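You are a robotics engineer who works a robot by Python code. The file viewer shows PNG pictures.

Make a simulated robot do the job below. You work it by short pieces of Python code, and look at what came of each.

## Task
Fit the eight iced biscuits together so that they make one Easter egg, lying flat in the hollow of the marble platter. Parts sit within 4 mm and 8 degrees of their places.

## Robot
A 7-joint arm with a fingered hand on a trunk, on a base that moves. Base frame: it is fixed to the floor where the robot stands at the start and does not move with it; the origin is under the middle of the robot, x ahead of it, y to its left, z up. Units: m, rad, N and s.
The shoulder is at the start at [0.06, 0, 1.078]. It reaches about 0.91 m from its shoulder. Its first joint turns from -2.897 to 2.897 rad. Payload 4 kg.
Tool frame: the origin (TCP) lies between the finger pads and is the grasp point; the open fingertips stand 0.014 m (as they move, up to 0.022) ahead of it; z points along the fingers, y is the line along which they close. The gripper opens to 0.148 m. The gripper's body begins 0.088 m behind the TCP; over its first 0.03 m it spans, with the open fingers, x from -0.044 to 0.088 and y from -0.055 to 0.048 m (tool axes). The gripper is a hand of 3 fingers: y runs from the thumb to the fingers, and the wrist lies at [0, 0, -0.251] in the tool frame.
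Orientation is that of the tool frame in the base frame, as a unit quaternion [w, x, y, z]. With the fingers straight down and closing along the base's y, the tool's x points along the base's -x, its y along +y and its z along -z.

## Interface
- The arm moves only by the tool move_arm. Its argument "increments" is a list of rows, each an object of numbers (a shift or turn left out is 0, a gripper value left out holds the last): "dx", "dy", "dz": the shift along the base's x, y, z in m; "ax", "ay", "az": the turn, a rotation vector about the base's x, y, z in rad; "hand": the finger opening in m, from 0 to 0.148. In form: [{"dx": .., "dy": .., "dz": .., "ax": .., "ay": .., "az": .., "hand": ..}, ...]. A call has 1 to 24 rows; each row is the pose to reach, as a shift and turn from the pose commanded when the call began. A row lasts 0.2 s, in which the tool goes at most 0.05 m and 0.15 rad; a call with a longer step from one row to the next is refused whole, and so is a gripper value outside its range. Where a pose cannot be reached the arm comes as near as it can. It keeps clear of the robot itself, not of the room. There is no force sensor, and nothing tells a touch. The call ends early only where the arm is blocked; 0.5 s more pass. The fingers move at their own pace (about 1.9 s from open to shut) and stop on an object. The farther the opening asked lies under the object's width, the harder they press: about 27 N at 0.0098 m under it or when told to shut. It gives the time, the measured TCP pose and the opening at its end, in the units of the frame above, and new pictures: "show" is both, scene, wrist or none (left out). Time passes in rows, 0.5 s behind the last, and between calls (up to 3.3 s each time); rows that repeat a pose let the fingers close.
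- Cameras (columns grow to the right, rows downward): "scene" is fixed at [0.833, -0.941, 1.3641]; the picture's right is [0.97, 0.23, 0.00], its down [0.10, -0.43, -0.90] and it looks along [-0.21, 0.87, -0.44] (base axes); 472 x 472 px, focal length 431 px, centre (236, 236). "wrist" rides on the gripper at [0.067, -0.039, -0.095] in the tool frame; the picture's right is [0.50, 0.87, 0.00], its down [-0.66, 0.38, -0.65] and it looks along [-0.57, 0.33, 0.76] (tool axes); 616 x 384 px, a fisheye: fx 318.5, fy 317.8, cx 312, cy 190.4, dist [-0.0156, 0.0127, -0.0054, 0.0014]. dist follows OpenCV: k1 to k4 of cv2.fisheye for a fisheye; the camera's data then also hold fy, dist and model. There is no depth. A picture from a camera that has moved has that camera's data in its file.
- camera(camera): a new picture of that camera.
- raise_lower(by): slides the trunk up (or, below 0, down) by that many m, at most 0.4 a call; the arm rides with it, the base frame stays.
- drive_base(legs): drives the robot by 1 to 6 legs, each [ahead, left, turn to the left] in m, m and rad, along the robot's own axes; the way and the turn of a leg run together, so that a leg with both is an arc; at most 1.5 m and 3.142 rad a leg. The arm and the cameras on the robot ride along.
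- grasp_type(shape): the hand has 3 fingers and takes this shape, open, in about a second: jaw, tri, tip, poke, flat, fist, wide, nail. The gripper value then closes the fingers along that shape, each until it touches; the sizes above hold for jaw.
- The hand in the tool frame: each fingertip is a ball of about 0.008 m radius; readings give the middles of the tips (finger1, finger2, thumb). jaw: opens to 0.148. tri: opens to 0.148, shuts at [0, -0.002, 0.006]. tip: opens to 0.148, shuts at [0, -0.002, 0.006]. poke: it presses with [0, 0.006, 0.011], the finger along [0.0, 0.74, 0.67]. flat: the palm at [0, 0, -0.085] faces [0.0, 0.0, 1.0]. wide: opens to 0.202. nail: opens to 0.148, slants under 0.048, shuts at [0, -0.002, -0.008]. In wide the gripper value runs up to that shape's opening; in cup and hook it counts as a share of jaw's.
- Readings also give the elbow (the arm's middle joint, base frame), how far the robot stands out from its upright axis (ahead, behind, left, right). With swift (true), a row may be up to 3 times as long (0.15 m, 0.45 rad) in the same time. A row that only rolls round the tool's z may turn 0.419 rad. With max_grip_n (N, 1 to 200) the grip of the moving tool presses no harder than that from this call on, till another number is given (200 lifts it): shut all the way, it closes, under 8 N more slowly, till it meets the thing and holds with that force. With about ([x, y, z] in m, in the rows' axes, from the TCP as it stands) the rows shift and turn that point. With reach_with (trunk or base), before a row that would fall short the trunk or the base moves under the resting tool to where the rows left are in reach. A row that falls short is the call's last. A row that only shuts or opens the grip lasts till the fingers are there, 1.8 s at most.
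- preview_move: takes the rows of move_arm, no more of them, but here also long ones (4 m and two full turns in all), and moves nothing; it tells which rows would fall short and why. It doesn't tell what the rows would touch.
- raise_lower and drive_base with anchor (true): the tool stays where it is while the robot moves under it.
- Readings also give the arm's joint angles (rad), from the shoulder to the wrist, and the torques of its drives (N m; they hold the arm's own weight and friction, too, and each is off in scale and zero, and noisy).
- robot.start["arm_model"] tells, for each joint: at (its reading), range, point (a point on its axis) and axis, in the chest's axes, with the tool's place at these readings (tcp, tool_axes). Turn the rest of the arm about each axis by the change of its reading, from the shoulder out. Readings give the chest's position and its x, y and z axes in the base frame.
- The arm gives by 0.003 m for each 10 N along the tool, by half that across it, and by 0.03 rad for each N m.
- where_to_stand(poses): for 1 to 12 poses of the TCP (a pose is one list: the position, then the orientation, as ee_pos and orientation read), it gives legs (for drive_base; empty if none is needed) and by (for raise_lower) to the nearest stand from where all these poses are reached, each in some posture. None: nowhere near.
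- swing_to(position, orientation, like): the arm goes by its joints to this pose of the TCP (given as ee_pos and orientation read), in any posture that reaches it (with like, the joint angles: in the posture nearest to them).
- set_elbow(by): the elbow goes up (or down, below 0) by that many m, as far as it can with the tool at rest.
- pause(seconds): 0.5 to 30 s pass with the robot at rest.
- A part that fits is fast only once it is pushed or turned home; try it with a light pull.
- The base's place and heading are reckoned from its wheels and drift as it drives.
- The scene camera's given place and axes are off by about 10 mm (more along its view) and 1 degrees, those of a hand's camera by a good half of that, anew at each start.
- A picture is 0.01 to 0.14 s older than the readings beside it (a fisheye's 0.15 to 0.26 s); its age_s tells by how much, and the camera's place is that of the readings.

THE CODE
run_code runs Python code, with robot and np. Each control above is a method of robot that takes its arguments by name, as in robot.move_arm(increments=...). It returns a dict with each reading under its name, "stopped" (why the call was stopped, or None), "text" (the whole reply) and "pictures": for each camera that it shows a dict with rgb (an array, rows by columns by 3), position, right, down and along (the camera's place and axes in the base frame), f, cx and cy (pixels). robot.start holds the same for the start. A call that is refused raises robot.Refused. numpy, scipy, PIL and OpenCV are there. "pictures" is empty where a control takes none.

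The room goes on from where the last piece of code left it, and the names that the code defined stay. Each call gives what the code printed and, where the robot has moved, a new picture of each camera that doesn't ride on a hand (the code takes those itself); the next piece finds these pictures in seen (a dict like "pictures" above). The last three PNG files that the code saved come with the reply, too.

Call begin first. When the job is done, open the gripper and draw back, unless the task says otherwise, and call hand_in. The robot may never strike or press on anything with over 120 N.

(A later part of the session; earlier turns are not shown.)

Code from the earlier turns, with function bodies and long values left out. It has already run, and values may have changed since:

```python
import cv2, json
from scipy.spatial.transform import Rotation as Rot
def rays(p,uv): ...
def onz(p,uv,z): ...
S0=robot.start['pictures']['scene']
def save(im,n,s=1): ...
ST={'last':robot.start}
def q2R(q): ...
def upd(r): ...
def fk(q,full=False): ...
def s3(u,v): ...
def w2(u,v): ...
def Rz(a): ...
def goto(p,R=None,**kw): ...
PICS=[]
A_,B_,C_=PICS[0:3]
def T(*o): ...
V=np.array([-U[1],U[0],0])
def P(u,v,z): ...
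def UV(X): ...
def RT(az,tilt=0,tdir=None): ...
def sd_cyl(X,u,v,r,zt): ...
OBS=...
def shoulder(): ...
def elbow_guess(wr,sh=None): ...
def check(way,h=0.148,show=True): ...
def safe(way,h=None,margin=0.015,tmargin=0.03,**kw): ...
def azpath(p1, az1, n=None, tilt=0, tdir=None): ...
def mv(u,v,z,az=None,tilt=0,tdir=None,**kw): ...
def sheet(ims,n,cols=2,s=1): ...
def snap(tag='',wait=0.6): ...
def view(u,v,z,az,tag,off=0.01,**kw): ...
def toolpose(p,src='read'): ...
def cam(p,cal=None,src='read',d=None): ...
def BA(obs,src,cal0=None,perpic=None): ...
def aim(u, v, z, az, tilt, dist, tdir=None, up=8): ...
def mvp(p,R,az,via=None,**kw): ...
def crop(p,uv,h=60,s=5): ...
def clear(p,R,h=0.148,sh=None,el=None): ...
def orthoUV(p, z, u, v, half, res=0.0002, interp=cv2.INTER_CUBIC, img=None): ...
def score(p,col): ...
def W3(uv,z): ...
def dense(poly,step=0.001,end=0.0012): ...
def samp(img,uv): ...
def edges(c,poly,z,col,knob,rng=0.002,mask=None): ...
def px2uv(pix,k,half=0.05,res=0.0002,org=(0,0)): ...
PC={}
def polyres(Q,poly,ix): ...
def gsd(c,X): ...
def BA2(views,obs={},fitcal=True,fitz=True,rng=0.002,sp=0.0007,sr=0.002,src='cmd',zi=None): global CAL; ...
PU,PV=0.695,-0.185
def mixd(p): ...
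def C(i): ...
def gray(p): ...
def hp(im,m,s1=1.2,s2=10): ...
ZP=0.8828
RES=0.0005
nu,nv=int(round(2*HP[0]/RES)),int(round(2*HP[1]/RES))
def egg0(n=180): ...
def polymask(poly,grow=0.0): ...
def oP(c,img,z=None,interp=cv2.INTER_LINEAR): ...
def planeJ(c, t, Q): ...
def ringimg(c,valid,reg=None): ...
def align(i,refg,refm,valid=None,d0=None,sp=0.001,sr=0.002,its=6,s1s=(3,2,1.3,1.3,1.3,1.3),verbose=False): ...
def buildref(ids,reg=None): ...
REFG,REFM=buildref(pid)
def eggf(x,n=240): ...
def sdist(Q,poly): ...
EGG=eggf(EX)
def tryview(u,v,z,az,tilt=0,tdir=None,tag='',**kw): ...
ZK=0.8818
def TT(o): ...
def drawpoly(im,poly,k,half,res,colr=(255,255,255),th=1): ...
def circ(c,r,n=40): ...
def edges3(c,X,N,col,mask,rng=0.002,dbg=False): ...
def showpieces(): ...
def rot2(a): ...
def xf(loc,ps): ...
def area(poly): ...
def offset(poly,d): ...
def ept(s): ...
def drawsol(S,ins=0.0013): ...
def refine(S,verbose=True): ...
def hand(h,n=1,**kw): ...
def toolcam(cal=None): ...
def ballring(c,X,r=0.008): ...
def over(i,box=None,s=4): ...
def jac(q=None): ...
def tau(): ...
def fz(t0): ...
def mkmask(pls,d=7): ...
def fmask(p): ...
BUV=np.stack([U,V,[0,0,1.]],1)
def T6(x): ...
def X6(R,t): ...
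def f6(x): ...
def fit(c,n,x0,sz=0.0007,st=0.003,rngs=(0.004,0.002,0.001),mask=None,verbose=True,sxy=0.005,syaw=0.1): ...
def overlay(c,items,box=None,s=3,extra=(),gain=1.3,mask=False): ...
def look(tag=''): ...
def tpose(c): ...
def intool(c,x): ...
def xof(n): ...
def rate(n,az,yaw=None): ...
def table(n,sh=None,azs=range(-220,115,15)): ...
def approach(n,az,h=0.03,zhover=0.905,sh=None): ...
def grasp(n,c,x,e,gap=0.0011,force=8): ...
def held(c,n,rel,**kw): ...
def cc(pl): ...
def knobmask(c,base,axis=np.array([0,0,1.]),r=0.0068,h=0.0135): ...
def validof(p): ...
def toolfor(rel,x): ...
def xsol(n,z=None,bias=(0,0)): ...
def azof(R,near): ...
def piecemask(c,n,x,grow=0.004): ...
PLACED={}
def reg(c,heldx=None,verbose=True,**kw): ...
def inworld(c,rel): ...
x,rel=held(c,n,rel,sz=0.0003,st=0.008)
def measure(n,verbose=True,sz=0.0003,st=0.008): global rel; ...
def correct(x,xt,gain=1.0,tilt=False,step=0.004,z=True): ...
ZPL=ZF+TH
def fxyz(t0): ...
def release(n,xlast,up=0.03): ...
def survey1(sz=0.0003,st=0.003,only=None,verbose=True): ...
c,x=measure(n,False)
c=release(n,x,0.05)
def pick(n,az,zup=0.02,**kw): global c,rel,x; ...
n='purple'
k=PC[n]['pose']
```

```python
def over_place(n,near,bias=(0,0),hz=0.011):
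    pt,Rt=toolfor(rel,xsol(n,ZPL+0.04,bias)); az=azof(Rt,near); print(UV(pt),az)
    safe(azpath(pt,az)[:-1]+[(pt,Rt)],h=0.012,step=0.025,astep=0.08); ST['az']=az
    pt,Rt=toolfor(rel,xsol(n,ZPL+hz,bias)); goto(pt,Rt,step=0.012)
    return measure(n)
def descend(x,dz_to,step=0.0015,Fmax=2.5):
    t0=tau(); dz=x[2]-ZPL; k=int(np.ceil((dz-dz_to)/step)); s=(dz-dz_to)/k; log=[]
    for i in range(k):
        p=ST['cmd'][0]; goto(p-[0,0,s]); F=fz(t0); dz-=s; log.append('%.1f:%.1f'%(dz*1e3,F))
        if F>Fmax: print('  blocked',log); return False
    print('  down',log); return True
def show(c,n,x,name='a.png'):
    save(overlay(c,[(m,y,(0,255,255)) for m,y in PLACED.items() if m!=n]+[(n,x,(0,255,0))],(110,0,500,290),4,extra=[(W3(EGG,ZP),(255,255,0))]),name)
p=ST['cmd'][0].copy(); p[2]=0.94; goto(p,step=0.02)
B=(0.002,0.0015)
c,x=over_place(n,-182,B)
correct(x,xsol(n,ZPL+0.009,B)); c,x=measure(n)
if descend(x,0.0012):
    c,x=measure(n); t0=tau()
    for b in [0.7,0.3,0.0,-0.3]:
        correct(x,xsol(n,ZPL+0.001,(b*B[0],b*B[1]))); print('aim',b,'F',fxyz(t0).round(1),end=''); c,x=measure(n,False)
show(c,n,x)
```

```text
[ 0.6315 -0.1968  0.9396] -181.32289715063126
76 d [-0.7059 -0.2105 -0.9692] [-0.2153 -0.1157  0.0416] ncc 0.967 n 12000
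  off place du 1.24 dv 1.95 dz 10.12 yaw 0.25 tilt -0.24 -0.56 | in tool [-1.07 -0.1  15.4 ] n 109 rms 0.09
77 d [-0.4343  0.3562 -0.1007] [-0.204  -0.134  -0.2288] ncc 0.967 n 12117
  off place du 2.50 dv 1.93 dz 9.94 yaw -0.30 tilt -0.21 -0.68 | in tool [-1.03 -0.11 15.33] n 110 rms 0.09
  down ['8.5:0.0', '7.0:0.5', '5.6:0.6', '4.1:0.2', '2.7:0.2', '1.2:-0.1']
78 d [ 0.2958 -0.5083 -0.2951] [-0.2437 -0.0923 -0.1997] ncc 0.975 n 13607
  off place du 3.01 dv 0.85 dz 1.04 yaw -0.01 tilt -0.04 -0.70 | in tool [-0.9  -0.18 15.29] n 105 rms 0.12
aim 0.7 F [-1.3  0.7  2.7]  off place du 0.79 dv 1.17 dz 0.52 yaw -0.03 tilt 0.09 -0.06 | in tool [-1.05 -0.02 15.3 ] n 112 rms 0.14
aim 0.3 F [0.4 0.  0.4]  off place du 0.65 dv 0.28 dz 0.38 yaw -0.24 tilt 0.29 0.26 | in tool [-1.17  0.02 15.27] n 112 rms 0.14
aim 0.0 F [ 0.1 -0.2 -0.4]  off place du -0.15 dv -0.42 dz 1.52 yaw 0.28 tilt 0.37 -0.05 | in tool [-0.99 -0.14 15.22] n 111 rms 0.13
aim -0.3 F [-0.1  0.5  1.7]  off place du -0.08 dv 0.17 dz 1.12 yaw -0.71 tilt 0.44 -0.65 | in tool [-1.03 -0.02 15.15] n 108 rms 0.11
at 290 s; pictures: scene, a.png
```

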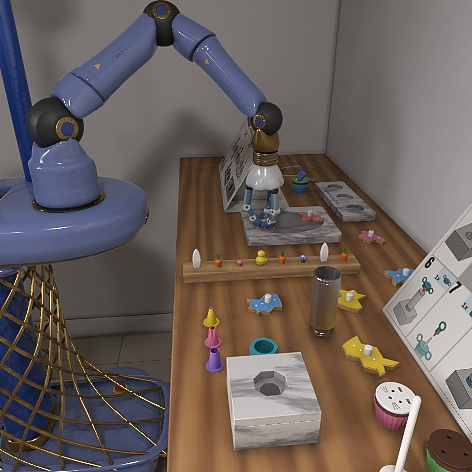

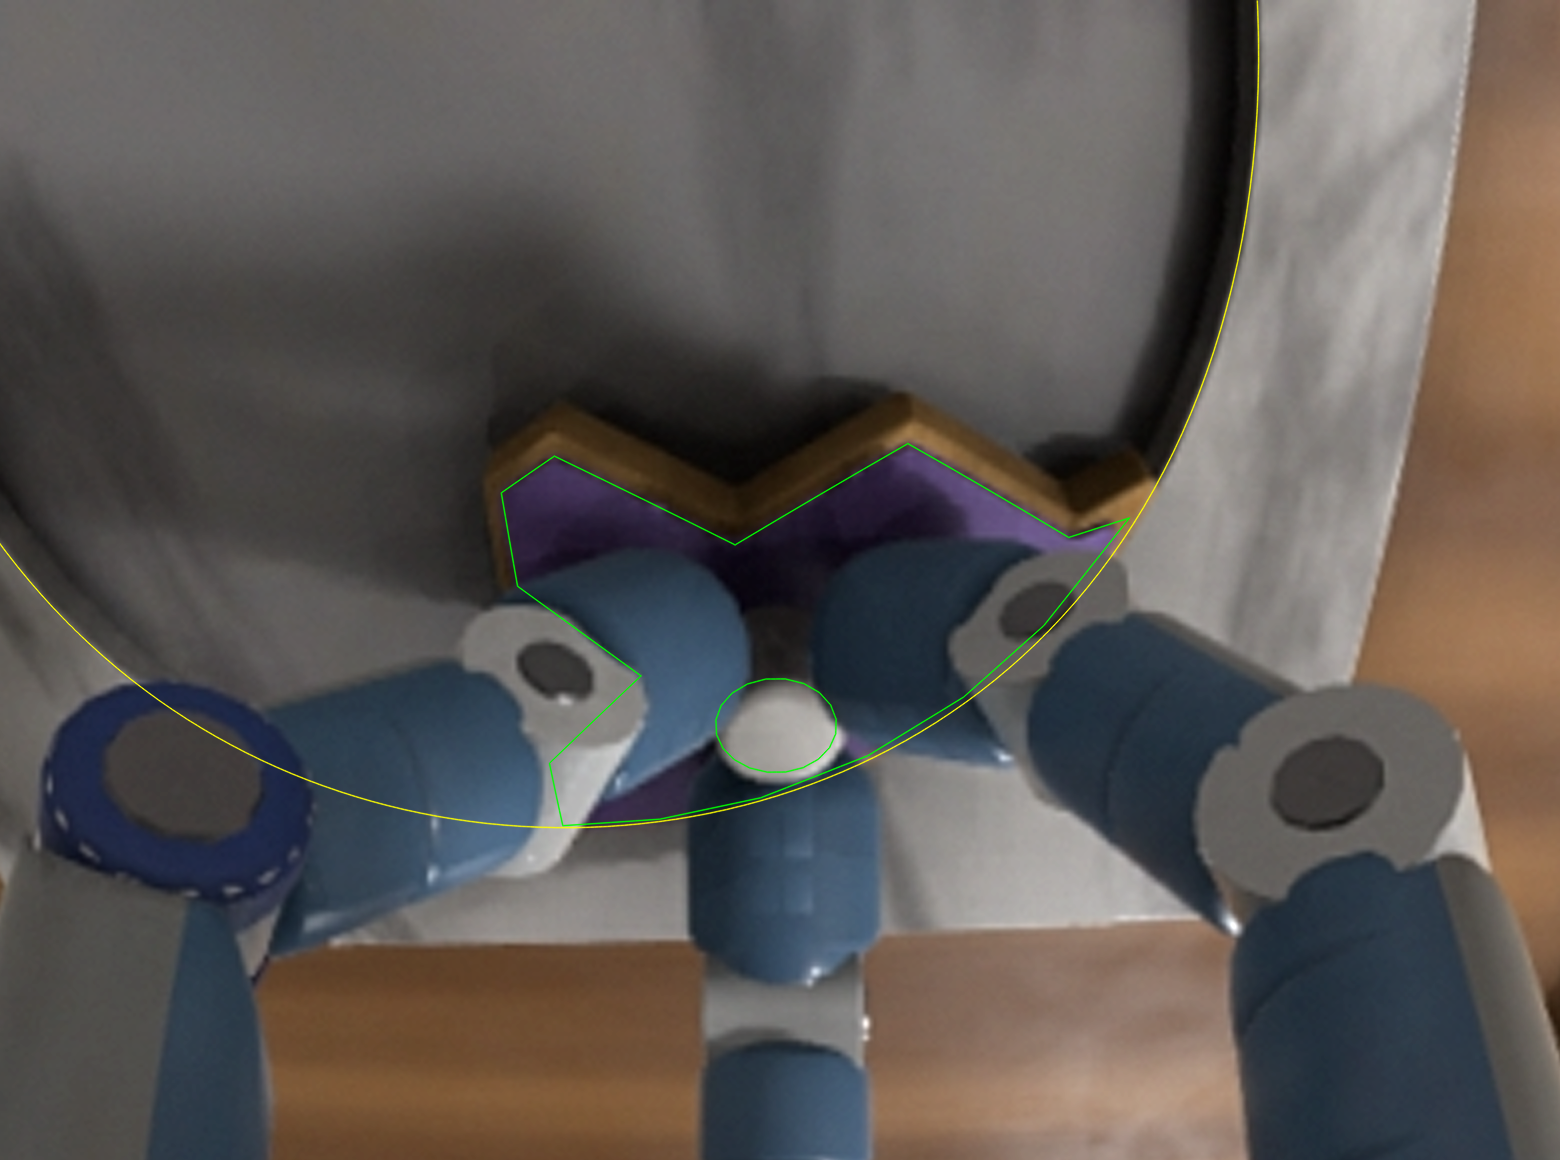

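```python
p=ST['cmd'][0]; goto(p+P(0.0003,0.0002,-0.0012)); c,x=measure(n,False)
c=release(n,x,0.05); show(c,n,PLACED[n])
mv(0.71,-0.19,0.935,-182,h=0.03)
def where():
    c=look('t'); c=reg(c,verbose=False); t,R=tpose(c); p=PICS[c['id']]
    return np.r_[UV(t-p['cmd'][0])*1e3,np.degrees(p['d'][3:]@BUV)],UV(p['tcp']-p['cmd'][0])*1e3
for nm,d in [('none',(0,0,0)),('none',(0,0,0)),('dn',(0,0,-1.5)),('dn',(0,0,-1.5)),('dn',(0,0,-1.5)),('dn',(0,0,-1.5)),('+u',(0.5,0,0)),('+u',(0.5,0,0)),('+u',(0.5,0,0)),('-u',(-0.5,0,0)),('-u',(-0.5,0,0)),('+v',(0,0.5,0)),('+v',(0,0.5,0)),('+v',(0,0.5,0)),('-v',(0,-0.5,0)),('-v',(0,-0.5,0)),('dn',(0,0,-1.5)),('dn',(0,0,-1.5)),('up',(0,0,3)),('dn',(0,0,-3))]:
    goto(ST['cmd'][0]+P(*d)*1e-3); a,b=where(); print(nm,a.round(2),'read',b.round(1),ST['last']['joint angles'])
```

```text
off place du -0.25 dv 0.16 dz 0.39 yaw -1.00 tilt 0.48 -0.14 | in tool [-1.19  0.21 15.04] n 109 rms 0.10
84 d [ 0.4668 -0.8596 -0.4537] [-0.2276  0.0178 -0.1962] ncc 0.951 n 14226
pink too few edge points 0
  purple   du -0.27 dv  0.02 dz  0.26 yaw -0.63 tilt  0.02  0.00 n 211 rms 0.09 bias 0.26 sd [0.24 0.07 0.16]
none [-0.45 -0.64 -0.52 -0.34 -0.11  0.26] read [-0.8 -0.1  0.3] [-0.62, 1.009, -0.915, 1.47, 0.852, 1.086, 1.649]
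none [-0.43 -0.66 -0.48 -0.33 -0.13  0.26] read [-0.8 -0.1  0.3] [-0.62, 1.009, -0.915, 1.468, 0.852, 1.086, 1.649]
dn [-0.16 -0.37 -0.56 -0.34 -0.12  0.26] read [-0.4  0.3 -0.7] [-0.618, 1.012, -0.913, 1.468, 0.853, 1.084, 1.649]
dn [-0.05 -0.28 -0.37 -0.33 -0.11  0.25] read [-0.5 -1.   0.4] [-0.618, 1.014, -0.911, 1.468, 0.853, 1.082, 1.649]
dn [ 0.04 -0.17 -1.18 -0.35 -0.09  0.25] read [-0.7 -0.5 -0.7] [-0.616, 1.018, -0.909, 1.468, 0.857, 1.077, 1.648]
dn [ 0.14 -0.07 -0.92 -0.34 -0.11  0.25] read [-1.6 -0.5 -0.6] [-0.616, 1.019, -0.908, 1.468, 0.857, 1.075, 1.648]
+u [-0.38 -0.02 -0.9  -0.36 -0.12  0.26] read [-2.2 -0.4 -0.6] [-0.616, 1.019, -0.908, 1.468, 0.857, 1.075, 1.648]
+u [ 0.28 -0.03 -1.24 -0.35 -0.09  0.26] read [-0.7 -0.2 -0.6] [-0.613, 1.021, -0.906, 1.463, 0.857, 1.077, 1.649]
+u [-0.25 -0.06 -1.2  -0.34 -0.1   0.25] read [-1.2 -0.2 -0.6] [-0.613, 1.021, -0.906, 1.463, 0.857, 1.077, 1.649]
-u [ 0.36  0.03 -0.48 -0.33 -0.09  0.25] read [-0.7  0.3  0.2] [-0.614, 1.021, -0.908, 1.461, 0.857, 1.079, 1.651]
-u [-0.05  0.29 -0.72 -0.34 -0.1   0.26] read [ 0.2 -0.2 -1.3] [-0.616, 1.019, -0.908, 1.466, 0.857, 1.077, 1.649]
+v [ 0.05 -0.13 -1.04 -0.33 -0.08  0.25] read [ 0.4 -0.5 -1.6] [-0.616, 1.019, -0.906, 1.466, 0.857, 1.077, 1.649]
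+v [ 0.07 -0.62 -1.01 -0.33 -0.09  0.25] read [ 0.4 -1.  -1.6] [-0.616, 1.019, -0.906, 1.466, 0.857, 1.077, 1.649]
+v [ 0.27 -0.04 -1.27 -0.31 -0.11  0.25] read [-2.   0.1 -0.4] [-0.616, 1.021, -0.906, 1.464, 0.857, 1.077, 1.653]
-v [ 0.29  0.49 -1.25 -0.33 -0.1   0.25] read [-2.   0.6 -0.4] [-0.616, 1.021, -0.906, 1.464, 0.857, 1.077, 1.653]
-v [ 0.26  0.1  -1.52 -0.35 -0.1   0.25] read [-0.9  1.  -0.5] [-0.614, 1.021, -0.906, 1.464, 0.857, 1.075, 1.649]
dn [ 0.36  0.19 -1.27 -0.34 -0.11  0.25] read [ 0.7 -0.1  0.1] [-0.614, 1.023, -0.904, 1.464, 0.859, 1.073, 1.649]
dn [ 0.52  0.31 -1.08 -0.33 -0.12  0.25] read [-0.2  0.6  0.2] [-0.613, 1.025, -0.902, 1.464, 0.86, 1.072, 1.649]
up [ 0.6  -0.   -1.95 -0.3  -0.1   0.25] read [ 0.9 -0.  -1.7] [-0.614, 1.021, -0.904, 1.463, 0.857, 1.075, 1.651]
dn [ 0.75  0.22 -1.93 -0.33 -0.11  0.24] read [ 0.4  0.2 -1.4] [-0.613, 1.026, -0.901, 1.463, 0.86, 1.07, 1.649]
at 318 s; pictures: scene, a.png
```

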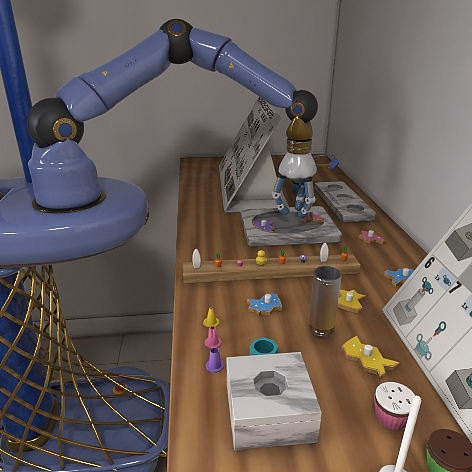

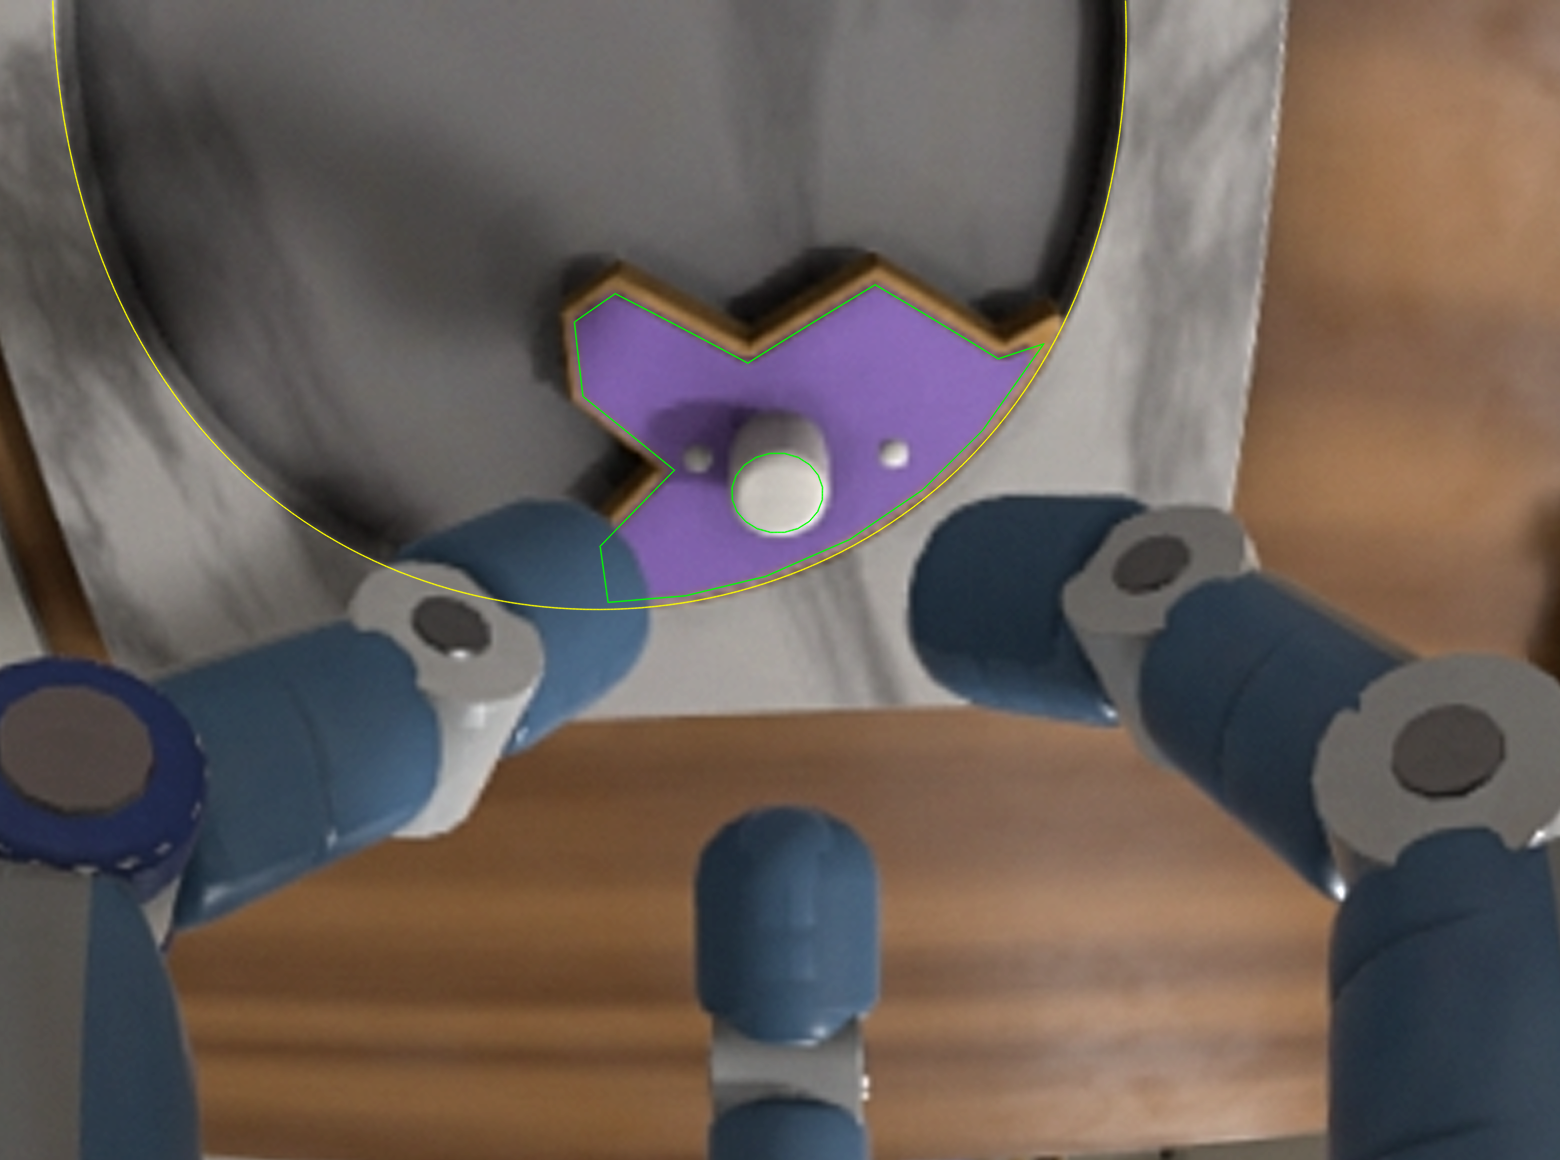

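```python
mv(0.62,-0.22,1.0,-182,h=0.03); hand(0.148,2); mv(0.56,-0.26,0.965,-182)
a=look('shelf'); mv(0.54,-0.36,0.965,-215); b=look('shelf')
sheet([a['rgb'],b['rgb']],'a.png',1,2)
for vv in [-0.36,-0.38,-0.40]:
    d=rays(S0,[s3(130,790),s3(250,770),s3(380,728)]); t=(vv-S0['position']@V)/(d@V); print(vv,UV(S0['position']+d*t[:,None]).round(3).tolist())
# scene camera bias at known knobs
for m,uv in [('pink',(663,723)),('purple',(597,668)),('blue',(803,886))]:
    X=W3(PC[m]['knob'],ZK); d=rays(S0,[s3(*uv)])[0]; t=((X-S0['position'])@V)/(d@V); print(m,UV(S0['position']+d*t-X))
```

```text
-0.36 [[0.154, -0.36, 0.924], [0.236, -0.36, 0.934], [0.326, -0.36, 0.961]]
-0.38 [[0.162, -0.38, 0.935], [0.241, -0.38, 0.945], [0.33, -0.38, 0.971]]
-0.4 [[0.17, -0.4, 0.946], [0.247, -0.4, 0.956], [0.333, -0.4, 0.981]]
pink [ 0.0121 -0.      0.0256]
purple [ 0.0153 -0.      0.0264]
blue [0.0065 0.     0.0278]
at 325 s; pictures: scene, a.png
```

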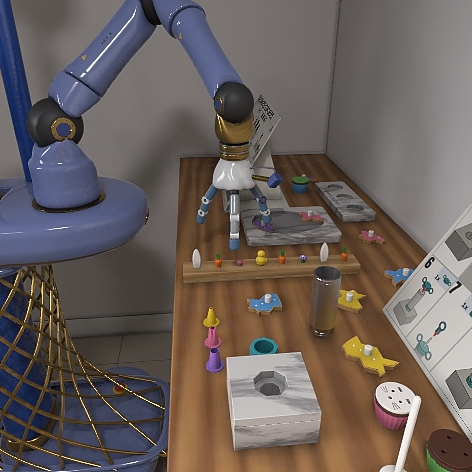

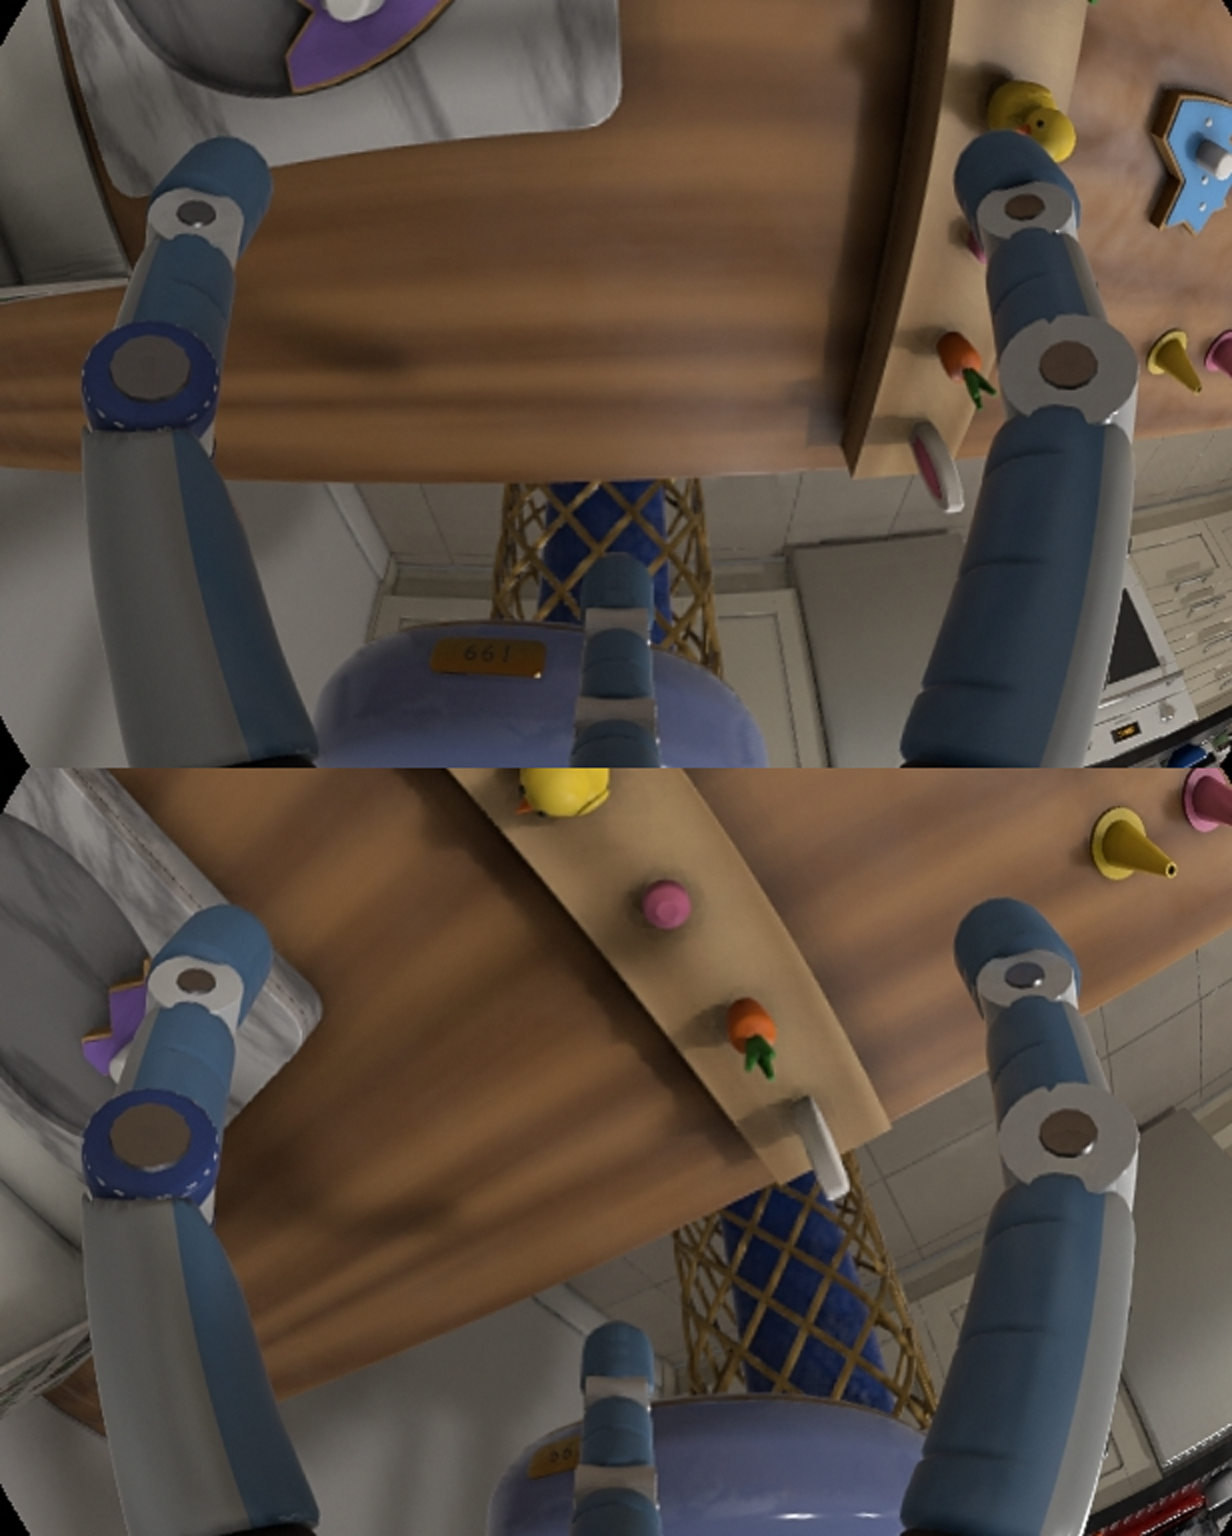

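```python
TW={'R':np.eye(3),'t':np.zeros(3)}   # platter frame = TW * odometry frame
def pose():
    r=ST['last']; return TW['R']@np.array(r['ee_pos'],float)+TW['t'],TW['R']@q2R(r['orientation'])
def shoulder():
    r=ST['last']; return TW['R']@(np.array(r['chest position'])+0.06*np.array(r['chest axes'][0]))+TW['t']
def torows(poses,hand=None):
    p0,Rc=ST['cmd']; rows=[]
    for p,R in poses:
        d=TW['R'].T@(p-p0); a=TW['R'].T@Rot.from_matrix(R@Rc.T).as_rotvec()
        row=dict(dx=float(d[0]),dy=float(d[1]),dz=float(d[2]),ax=float(a[0]),ay=float(a[1]),az=float(a[2]))
        if hand is not None: row['hand']=float(hand)
        rows.append(row)
    return rows
def snap(tag='',wait=0.6):
    if wait: upd(robot.pause(seconds=wait))
    p=dict(robot.camera(camera='wrist')['pictures']['wrist'])
    p['position']=TW['R']@p['position']+TW['t']
    for k in ['right','down','along']: p[k]=TW['R']@p[k]
    p['tcp'],p['Rt']=pose(); p['tag']=tag; p['q']=ST['last']['joint angles']; p['tips']=ST['last']['fingertips']; p['id']=len(PICS)
    p['nom']={k:p[k].copy() for k in ['position','right','down','along']}; p['cmd']=(ST['cmd'][0].copy(),ST['cmd'][1].copy())
    PICS.append(p); return p
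def jac(q=None):
    q=np.array(ST['last']['joint angles'] if q is None else q); p,R,pts,axs=fk(q,True); Rc=TW['R']@np.array(ST['last']['chest axes']).T
    return Rc@np.cross(axs,p-pts).T, Rc@axs.T
def drive(legs):
    r0=ST['last']['robot x, y, heading']; p0,Rc=ST['cmd']; pr,Rr=pose()
    r=upd(robot.drive_base(legs=[[float(a) for a in l] for l in legs])); p1,R1=pose()
    a=Rot.from_matrix(R1@Rr.T).as_rotvec()[2]; ST['cmd']=(np.r_[p1[:2],p0[2] if abs(p1[2]-p0[2])<0.003 else p1[2]],Rot.from_rotvec([0,0,a]).as_matrix()@Rc); ST['az']+=np.degrees(a)
    print('base',r['robot x, y, heading'],'shoulder',UV(shoulder()),'tcp',UV(p1),[l for l in r['text'].split('\n') if 'bump' in l or 'block' in l or 'short' in l]); return r
mv(0.52,-0.30,1.06,-150)
lf=[onz(C_ if False else cam(PICS[3]),[w2(672,142),w2(690,146)],0.0),onz(cam(PICS[0]),[w2(478,20),w2(512,18)],0.0)]
print('leg foot',[UV(a).round(3).tolist() for a in lf])
r=drive([[0.0,0.04,0],[0.08,0,0]]); save(r['pictures']['scene']['rgb'],'s.png',3)
```

```text
leg foot [[[0.431, -0.459, 0.0], [0.468, -0.46, 0.0]], [[0.43, -0.529, 0.0], [0.431, -0.461, 0.0]]]
base [0.2413, -0.1067, 0.344] shoulder [ 0.2495 -0.183   1.1529] tcp [ 0.5986 -0.261   1.0601] []
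at 329 s; pictures: scene, s.png
```

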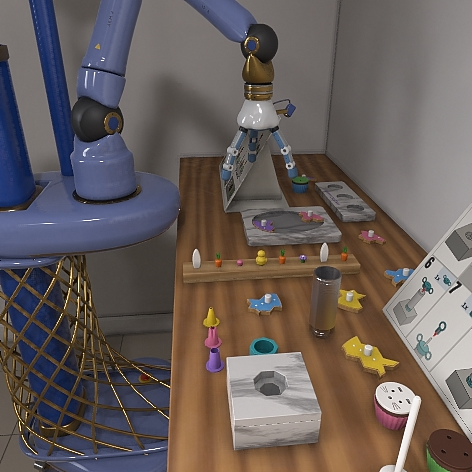

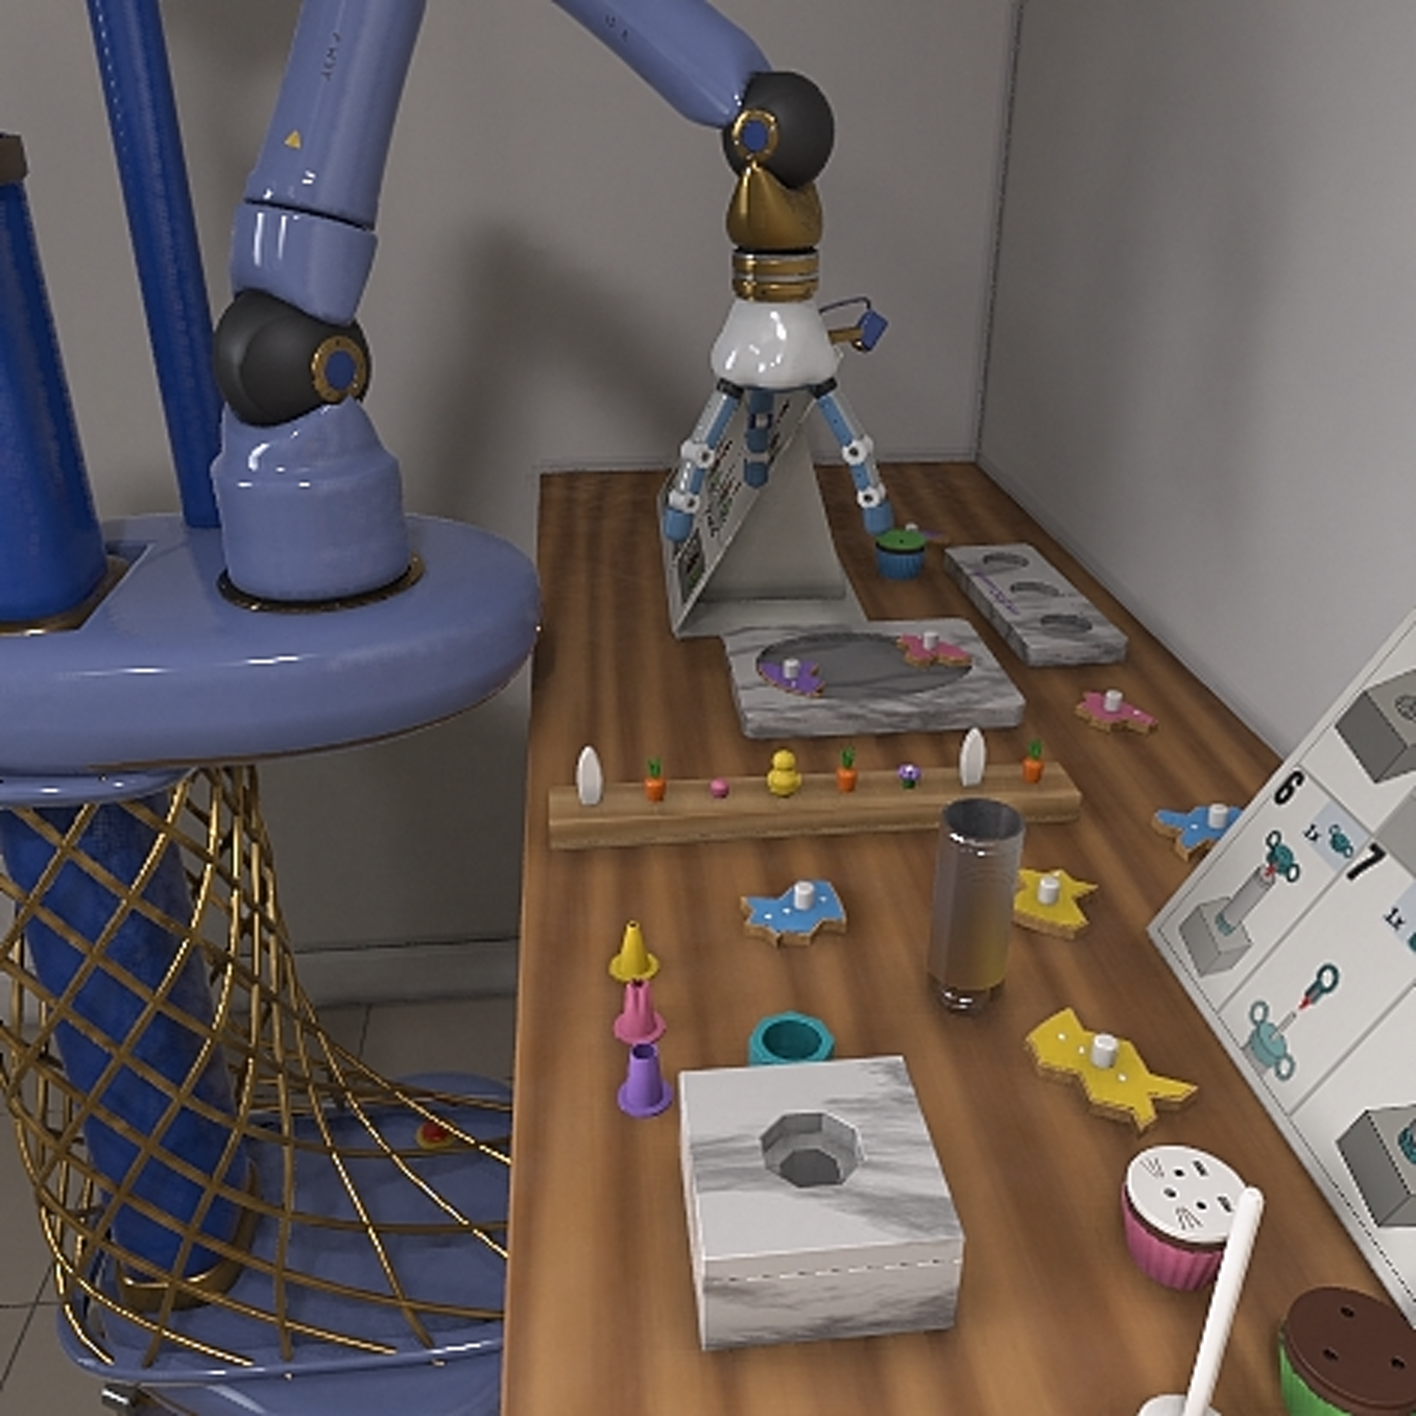

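```python
r=drive([[0.07,0.004,0]])
def coarse(c,rng=0.02):
    p=PICS[c['id']]; v=validof(p); best=None
    g=oP(c,gray(c)); m=oP(c,v)>0.99; a=hp(g,m,2,14); b=hp(REFG,REFM&~polymask(EGG,-0.003),2,14)
    k=int(rng/RES)
    for th in np.arange(-2,2.01,0.5):
        M=cv2.getRotationMatrix2D((nv/2-.5,nu/2-.5),th,1); ar=cv2.warpAffine(a.astype(np.float32),M,(nv,nu))
        s=cv2.matchTemplate(np.pad(b.astype(np.float32),k),ar,cv2.TM_CCORR_NORMED); j=np.unravel_index(s.argmax(),s.shape)
        if best is None or s.max()>best[0]: best=(s.max(),th,-(j[0]-k)*RES,-(j[1]-k)*RES)
    return best
def shiftworld(dR,dt):
    TW['R']=dR@TW['R']; TW['t']=dR@TW['t']+dt; p,R=ST['cmd']; ST['cmd']=(dR@p+dt,dR@R)
def rereg(c=None,coarse_=True):
    if coarse_:
        c=look('reg'); s,th,du,dv=coarse(c); print('coarse',round(s,2),th,du,dv); ctr=P(PU,PV,0); dR=Rz(th); shiftworld(dR,ctr-dR@ctr+P(du,dv,0))
    for it in range(2):
        c=look('reg'); p=PICS[c['id']]; d0=p['d'].copy(); c=reg(c,sp=0.003,sr=0.006); d=p['d']-d0
        # keep only yaw and the shift as seen at the platter
        t=p['cmd'][0]; ctr=P(PU,PV,ZP); sh=d[:3]+np.cross(d[3:],ctr-t); dR=Rot.from_rotvec([0,0,d[5]]).as_matrix(); shiftworld(dR,ctr-dR@ctr+sh)
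        print('  shift',UV(sh)*1e3,'yaw',np.degrees(d[5]))
    return c
mv(0.70,-0.21,0.99,-180); c=rereg(); c=survey1()
print('shoulder',UV(shoulder()),'TW',TW['t'],np.degrees(Rot.from_matrix(TW['R']).as_rotvec()))
save(overlay(c,[(m,y,(0,255,255)) for m,y in PLACED.items()],None,2,extra=[(W3(EGG,ZP),(255,255,0))]),'a.png')
table('pink2')
```

```text
base [0.3091, -0.0776, 0.341] shoulder [ 0.3205 -0.1803  1.1518] tcp [ 0.6697 -0.2569  1.0592] []
coarse 0.47 0.0 -0.0005 -0.0015
108 d [-0.2996  0.2521 -1.412 ] [-0.348   0.1835  0.0896] ncc 0.984 n 38280
  shift [ 0.302   0.407  -1.0493] yaw 0.050559286633422615
109 d [-0.4453 -0.2474 -0.3811] [-0.3479  0.187   0.0442] ncc 0.984 n 37843
  shift [-0.0286 -0.0175 -0.0131] yaw 0.004619471584163159
110 d [-0.4658 -0.2293 -0.3449] [-0.3424  0.1716  0.0414] ncc 0.984 n 37843
  pink     du  0.50 dv  0.39 dz  0.15 yaw -0.50 tilt  0.05  0.02 n 112 rms 0.10 bias 0.18 sd [0.11 0.17 0.29]
  purple   du -0.77 dv  0.12 dz  0.05 yaw -0.57 tilt  0.08  0.02 n 225 rms 0.13 bias 0.33 sd [0.23 0.08 0.19]
shoulder [ 0.3203 -0.1807  1.1514] TW [ 0.0002 -0.0018 -0.0011] [0.     0.     0.0552]
pink2 turn -76.3
  az -220 -> -296  n  88 sdyaw 0.12 sdpos 0.24 dot 15.1  pick 0.008 wall    place 0.066 tray
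  az -205 -> -281  n  75 sdyaw 0.28 sdpos 0.27 dot 17.5  pick -0.003 wall    place 0.073 tray
  az -190 -> -266  n  81 sdyaw 0.21 sdpos 0.26 dot 13.8  pick -0.010 wall    place 0.073 tray
  az -175 -> -251  n  81 sdyaw 0.17 sdpos 0.27 dot 10.3  pick -0.011 wall    place 0.066 tray
  az -160 -> -236  n  92 sdyaw 0.16 sdpos 0.33 dot 7.4  pick -0.006 wall    place 0.061 tray
  az -145 -> -221  n  81 sdyaw 0.17 sdpos 0.33 dot 6.5  pick 0.004 wall    place 0.058 tray
  az -130 -> -206  n  71 sdyaw 0.25 sdpos 0.34 dot 8.3  pick 0.019 wall    place 0.058 tray
  az -115 -> -191  n  68 sdyaw 0.29 sdpos 0.34 dot 11.5  pick 0.038 wall    place 0.061 tray
  az -100 -> -176  n  90 sdyaw 0.13 sdpos 0.28 dot 15.1  pick 0.048 wall    place 0.066 tray
  az  -85 -> -161  n 102 sdyaw 0.09 sdpos 0.26 dot 17.5  pick 0.048 wall    place 0.073 tray
  az  -70 -> -146  n  97 sdyaw 0.11 sdpos 0.32 dot 13.8  pick 0.048 wall    place 0.073 tray
  az  -55 -> -131  n  82 sdyaw 0.17 sdpos 0.32 dot 10.3  pick 0.048 wall    place 0.066 tray
  az  -40 -> -116  n  75 sdyaw 0.20 sdpos 0.33 dot 7.4  pick 0.048 wall    place 0.061 tray
  az  -25 -> -101  n  92 sdyaw 0.11 sdpos 0.30 dot 6.5  pick 0.048 wall    place 0.056 card1
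  az  -10 ->  -86  n  87 sdyaw 0.13 sdpos 0.32 dot 8.3  pick 0.047 wall    place 0.040 card1
  az    5 ->  -71  n  61 sdyaw 0.27 sdpos 0.34 dot 11.5  pick 0.047 wall    place 0.034 card1
  az   20 ->  -56  n  58 sdyaw 0.29 sdpos 0.33 dot 15.1  pick 0.048 wall    place 0.040 card1
  az   35 ->  -41  n  53 sdyaw 0.50 sdpos 0.35 dot 17.5  pick 0.048 wall    place 0.054 card1
  az   50 ->  -26  n  77 sdyaw 0.18 sdpos 0.27 dot 13.8  pick 0.048 wall    place 0.072 card1
  az   65 ->  -11  n 104 sdyaw 0.09 sdpos 0.25 dot 10.3  pick 0.048 wall    place 0.066 tray
  az   80 ->    3  n 112 sdyaw 0.12 sdpos 0.24 dot 7.4  pick 0.048 wall    place 0.061 tray
  az   95 ->   18  n  92 sdyaw 0.18 sdpos 0.25 dot 6.5  pick 0.048 wall    place 0.058 tray
  az  110 ->   33  n  99 sdyaw 0.19 sdpos 0.25 dot 8.3  pick 0.044 wall    place 0.058 tray
at 335 s; pictures: scene, a.png
```

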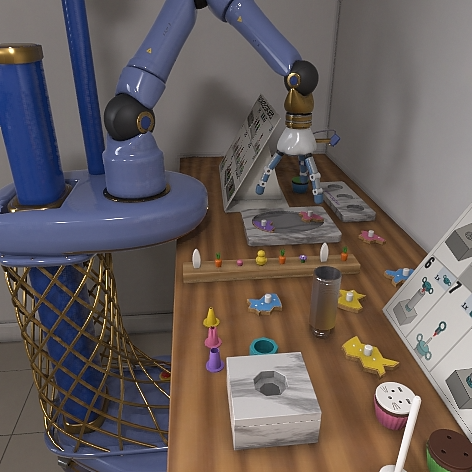

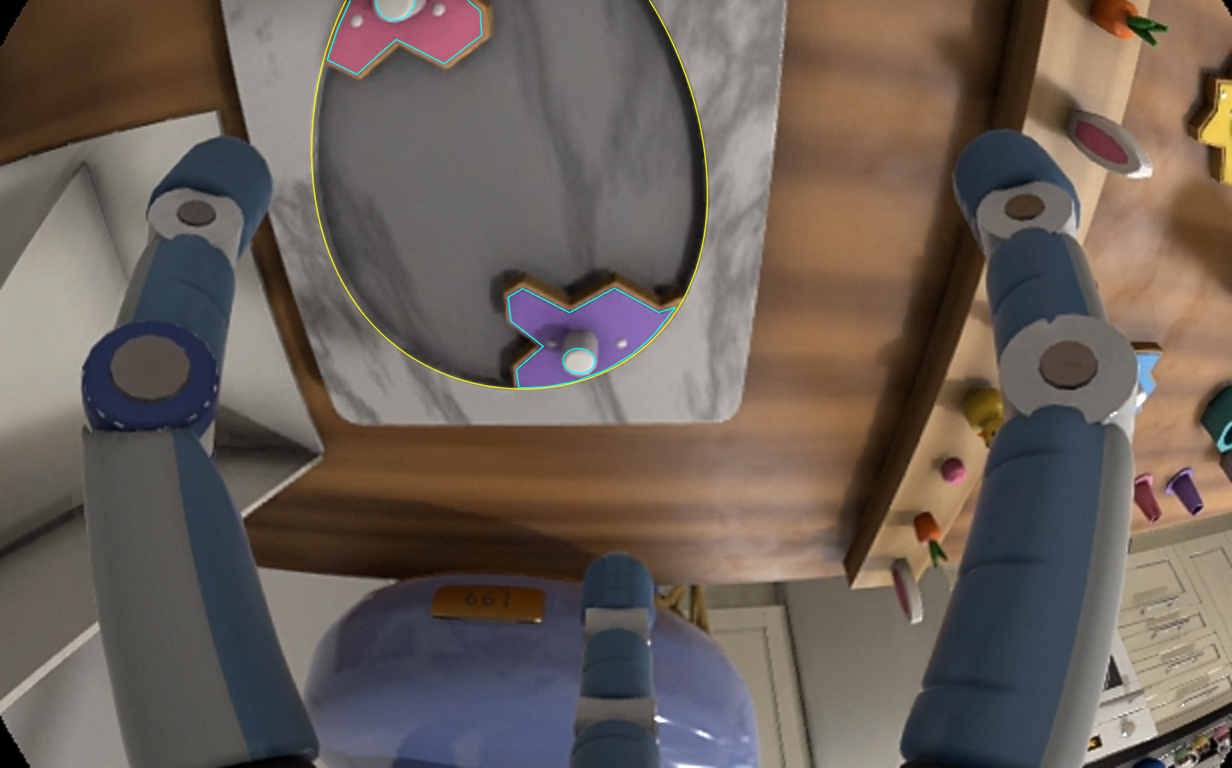

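```python
ids2=[]
for (u,v,z,az,tilt) in [(0.76,-0.19,0.99,-180,0),(0.72,-0.19,1.03,-180,25),(0.74,-0.20,0.98,-240,0),(0.66,-0.20,0.98,-240,0),(0.70,-0.21,1.0,-140,10)]:
    mvp(P(u,v,z),RT(az,tilt),az); print('view',u,v,z,az,tilt); c=survey1(); ids2.append(c['id'])
mv(0.72,-0.26,1.02,-100); 
for (u,v,z,az,tilt) in [(0.70,-0.2,1.03,0,15),(0.74,-0.19,0.97,10,0),(0.71,-0.19,1.0,80,10)]:
    try: mvp(P(u,v,z),RT(az,tilt),az); print('view',u,v,z,az,tilt); c=survey1(); ids2.append(c['id'])
    except RuntimeError as e: print(e)
sheet([PICS[i]['rgb'] for i in ids2],'a.png')
```

```text
view 0.76 -0.19 0.99 -180 0
111 d [-0.8384  0.3815  0.2385] [-0.3373  0.2039  0.0875] ncc 0.987 n 60628
  pink     du  0.08 dv  0.13 dz  0.23 yaw -0.57 tilt  0.08  0.09 n 225 rms 0.12 bias 0.18 sd [0.19 0.12 0.15]
  purple   du -1.13 dv -0.02 dz  0.03 yaw -0.52 tilt  0.05  0.04 n 203 rms 0.16 bias 0.35 sd [0.32 0.09 0.24]
view 0.72 -0.19 1.03 -180 25
112 d [0.291  1.4709 0.0204] [-0.0102  0.3893  0.116 ] ncc 0.992 n 59777
  pink     du  0.72 dv  0.08 dz  0.05 yaw -0.62 tilt  0.01 -0.00 n 228 rms 0.10 bias 0.12 sd [0.07 0.09 0.17]
  purple   du -0.45 dv  0.04 dz  0.04 yaw -0.63 tilt  0.02  0.02 n 240 rms 0.12 bias 0.24 sd [0.16 0.09 0.19]
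view 0.74 -0.2 0.98 -240 0
113 d [-0.1443  0.3728  0.8615] [0.1541 0.38   0.0614] ncc 0.989 n 53011
  pink     du  0.60 dv  0.63 dz  0.17 yaw -0.83 tilt  0.15  0.10 n 222 rms 0.11 bias 0.25 sd [0.07 0.26 0.17]
  purple   du -0.70 dv  0.47 dz  0.14 yaw -0.53 tilt  0.26  0.03 n 222 rms 0.18 bias 0.34 sd [0.31 0.16 0.24]
view 0.66 -0.2 0.98 -240 0
114 d [-1.5983  0.2759  1.774 ] [0.1012 0.325  0.1255] ncc 0.985 n 35541
  pink     du  1.15 dv  0.67 dz  0.09 yaw -0.80 tilt  0.09 -0.10 n 177 rms 0.14 bias 0.33 sd [0.14 0.22 0.2 ]
  purple   du -0.12 dv  0.50 dz  0.23 yaw -0.58 tilt  0.19  0.02 n 248 rms 0.11 bias 0.22 sd [0.18 0.18 0.14]
view 0.7 -0.21 1.0 -140 10
115 d [-1.1869  0.2036  0.5752] [-0.2437  0.0755 -0.2457] ncc 0.993 n 40016
  pink     du  0.68 dv -0.17 dz  0.01 yaw -0.55 tilt -0.00  0.00 n 52 rms 0.05 bias 0.06 sd [0.32 0.31 1.39]
  purple   du -0.55 dv -0.23 dz  0.06 yaw -0.57 tilt  0.02  0.09 n 233 rms 0.13 bias 0.25 sd [0.18 0.08 0.18]
view 0.7 -0.2 1.03 0 15
116 d [-0.7742  0.7172  0.0689] [-0.0332  0.0799  0.0851] ncc 0.992 n 48615
  pink     du  1.32 dv  0.07 dz  0.05 yaw -0.51 tilt  0.02 -0.01 n 216 rms 0.12 bias 0.26 sd [0.16 0.1  0.2 ]
  purple   du  0.25 dv  0.03 dz  0.10 yaw -0.72 tilt -0.00 -0.01 n 215 rms 0.12 bias 0.10 sd [0.07 0.08 0.17]
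view 0.74 -0.19 0.97 10 0
117 d [-0.6248  2.1111 -1.0619] [ 0.307   0.0885 -0.0527] ncc 0.988 n 35792
  pink     du  1.42 dv  0.22 dz  0.07 yaw -0.58 tilt  0.06 -0.16 n 212 rms 0.14 bias 0.34 sd [0.18 0.11 0.19]
purple too few edge points 0
view 0.71 -0.19 1.0 80 10
118 d [-0.7732  1.1504  1.3274] [ 0.1042  0.4336 -0.1775] ncc 0.988 n 59249
  pink     du  1.14 dv  0.42 dz  0.04 yaw -0.71 tilt  0.03 -0.08 n 212 rms 0.14 bias 0.25 sd [0.11 0.15 0.19]
  purple   du -0.21 dv  0.31 dz  0.10 yaw -0.56 tilt  0.06  0.04 n 248 rms 0.12 bias 0.19 sd [0.12 0.1  0.15]
at 358 s; pictures: scene, a.png
```

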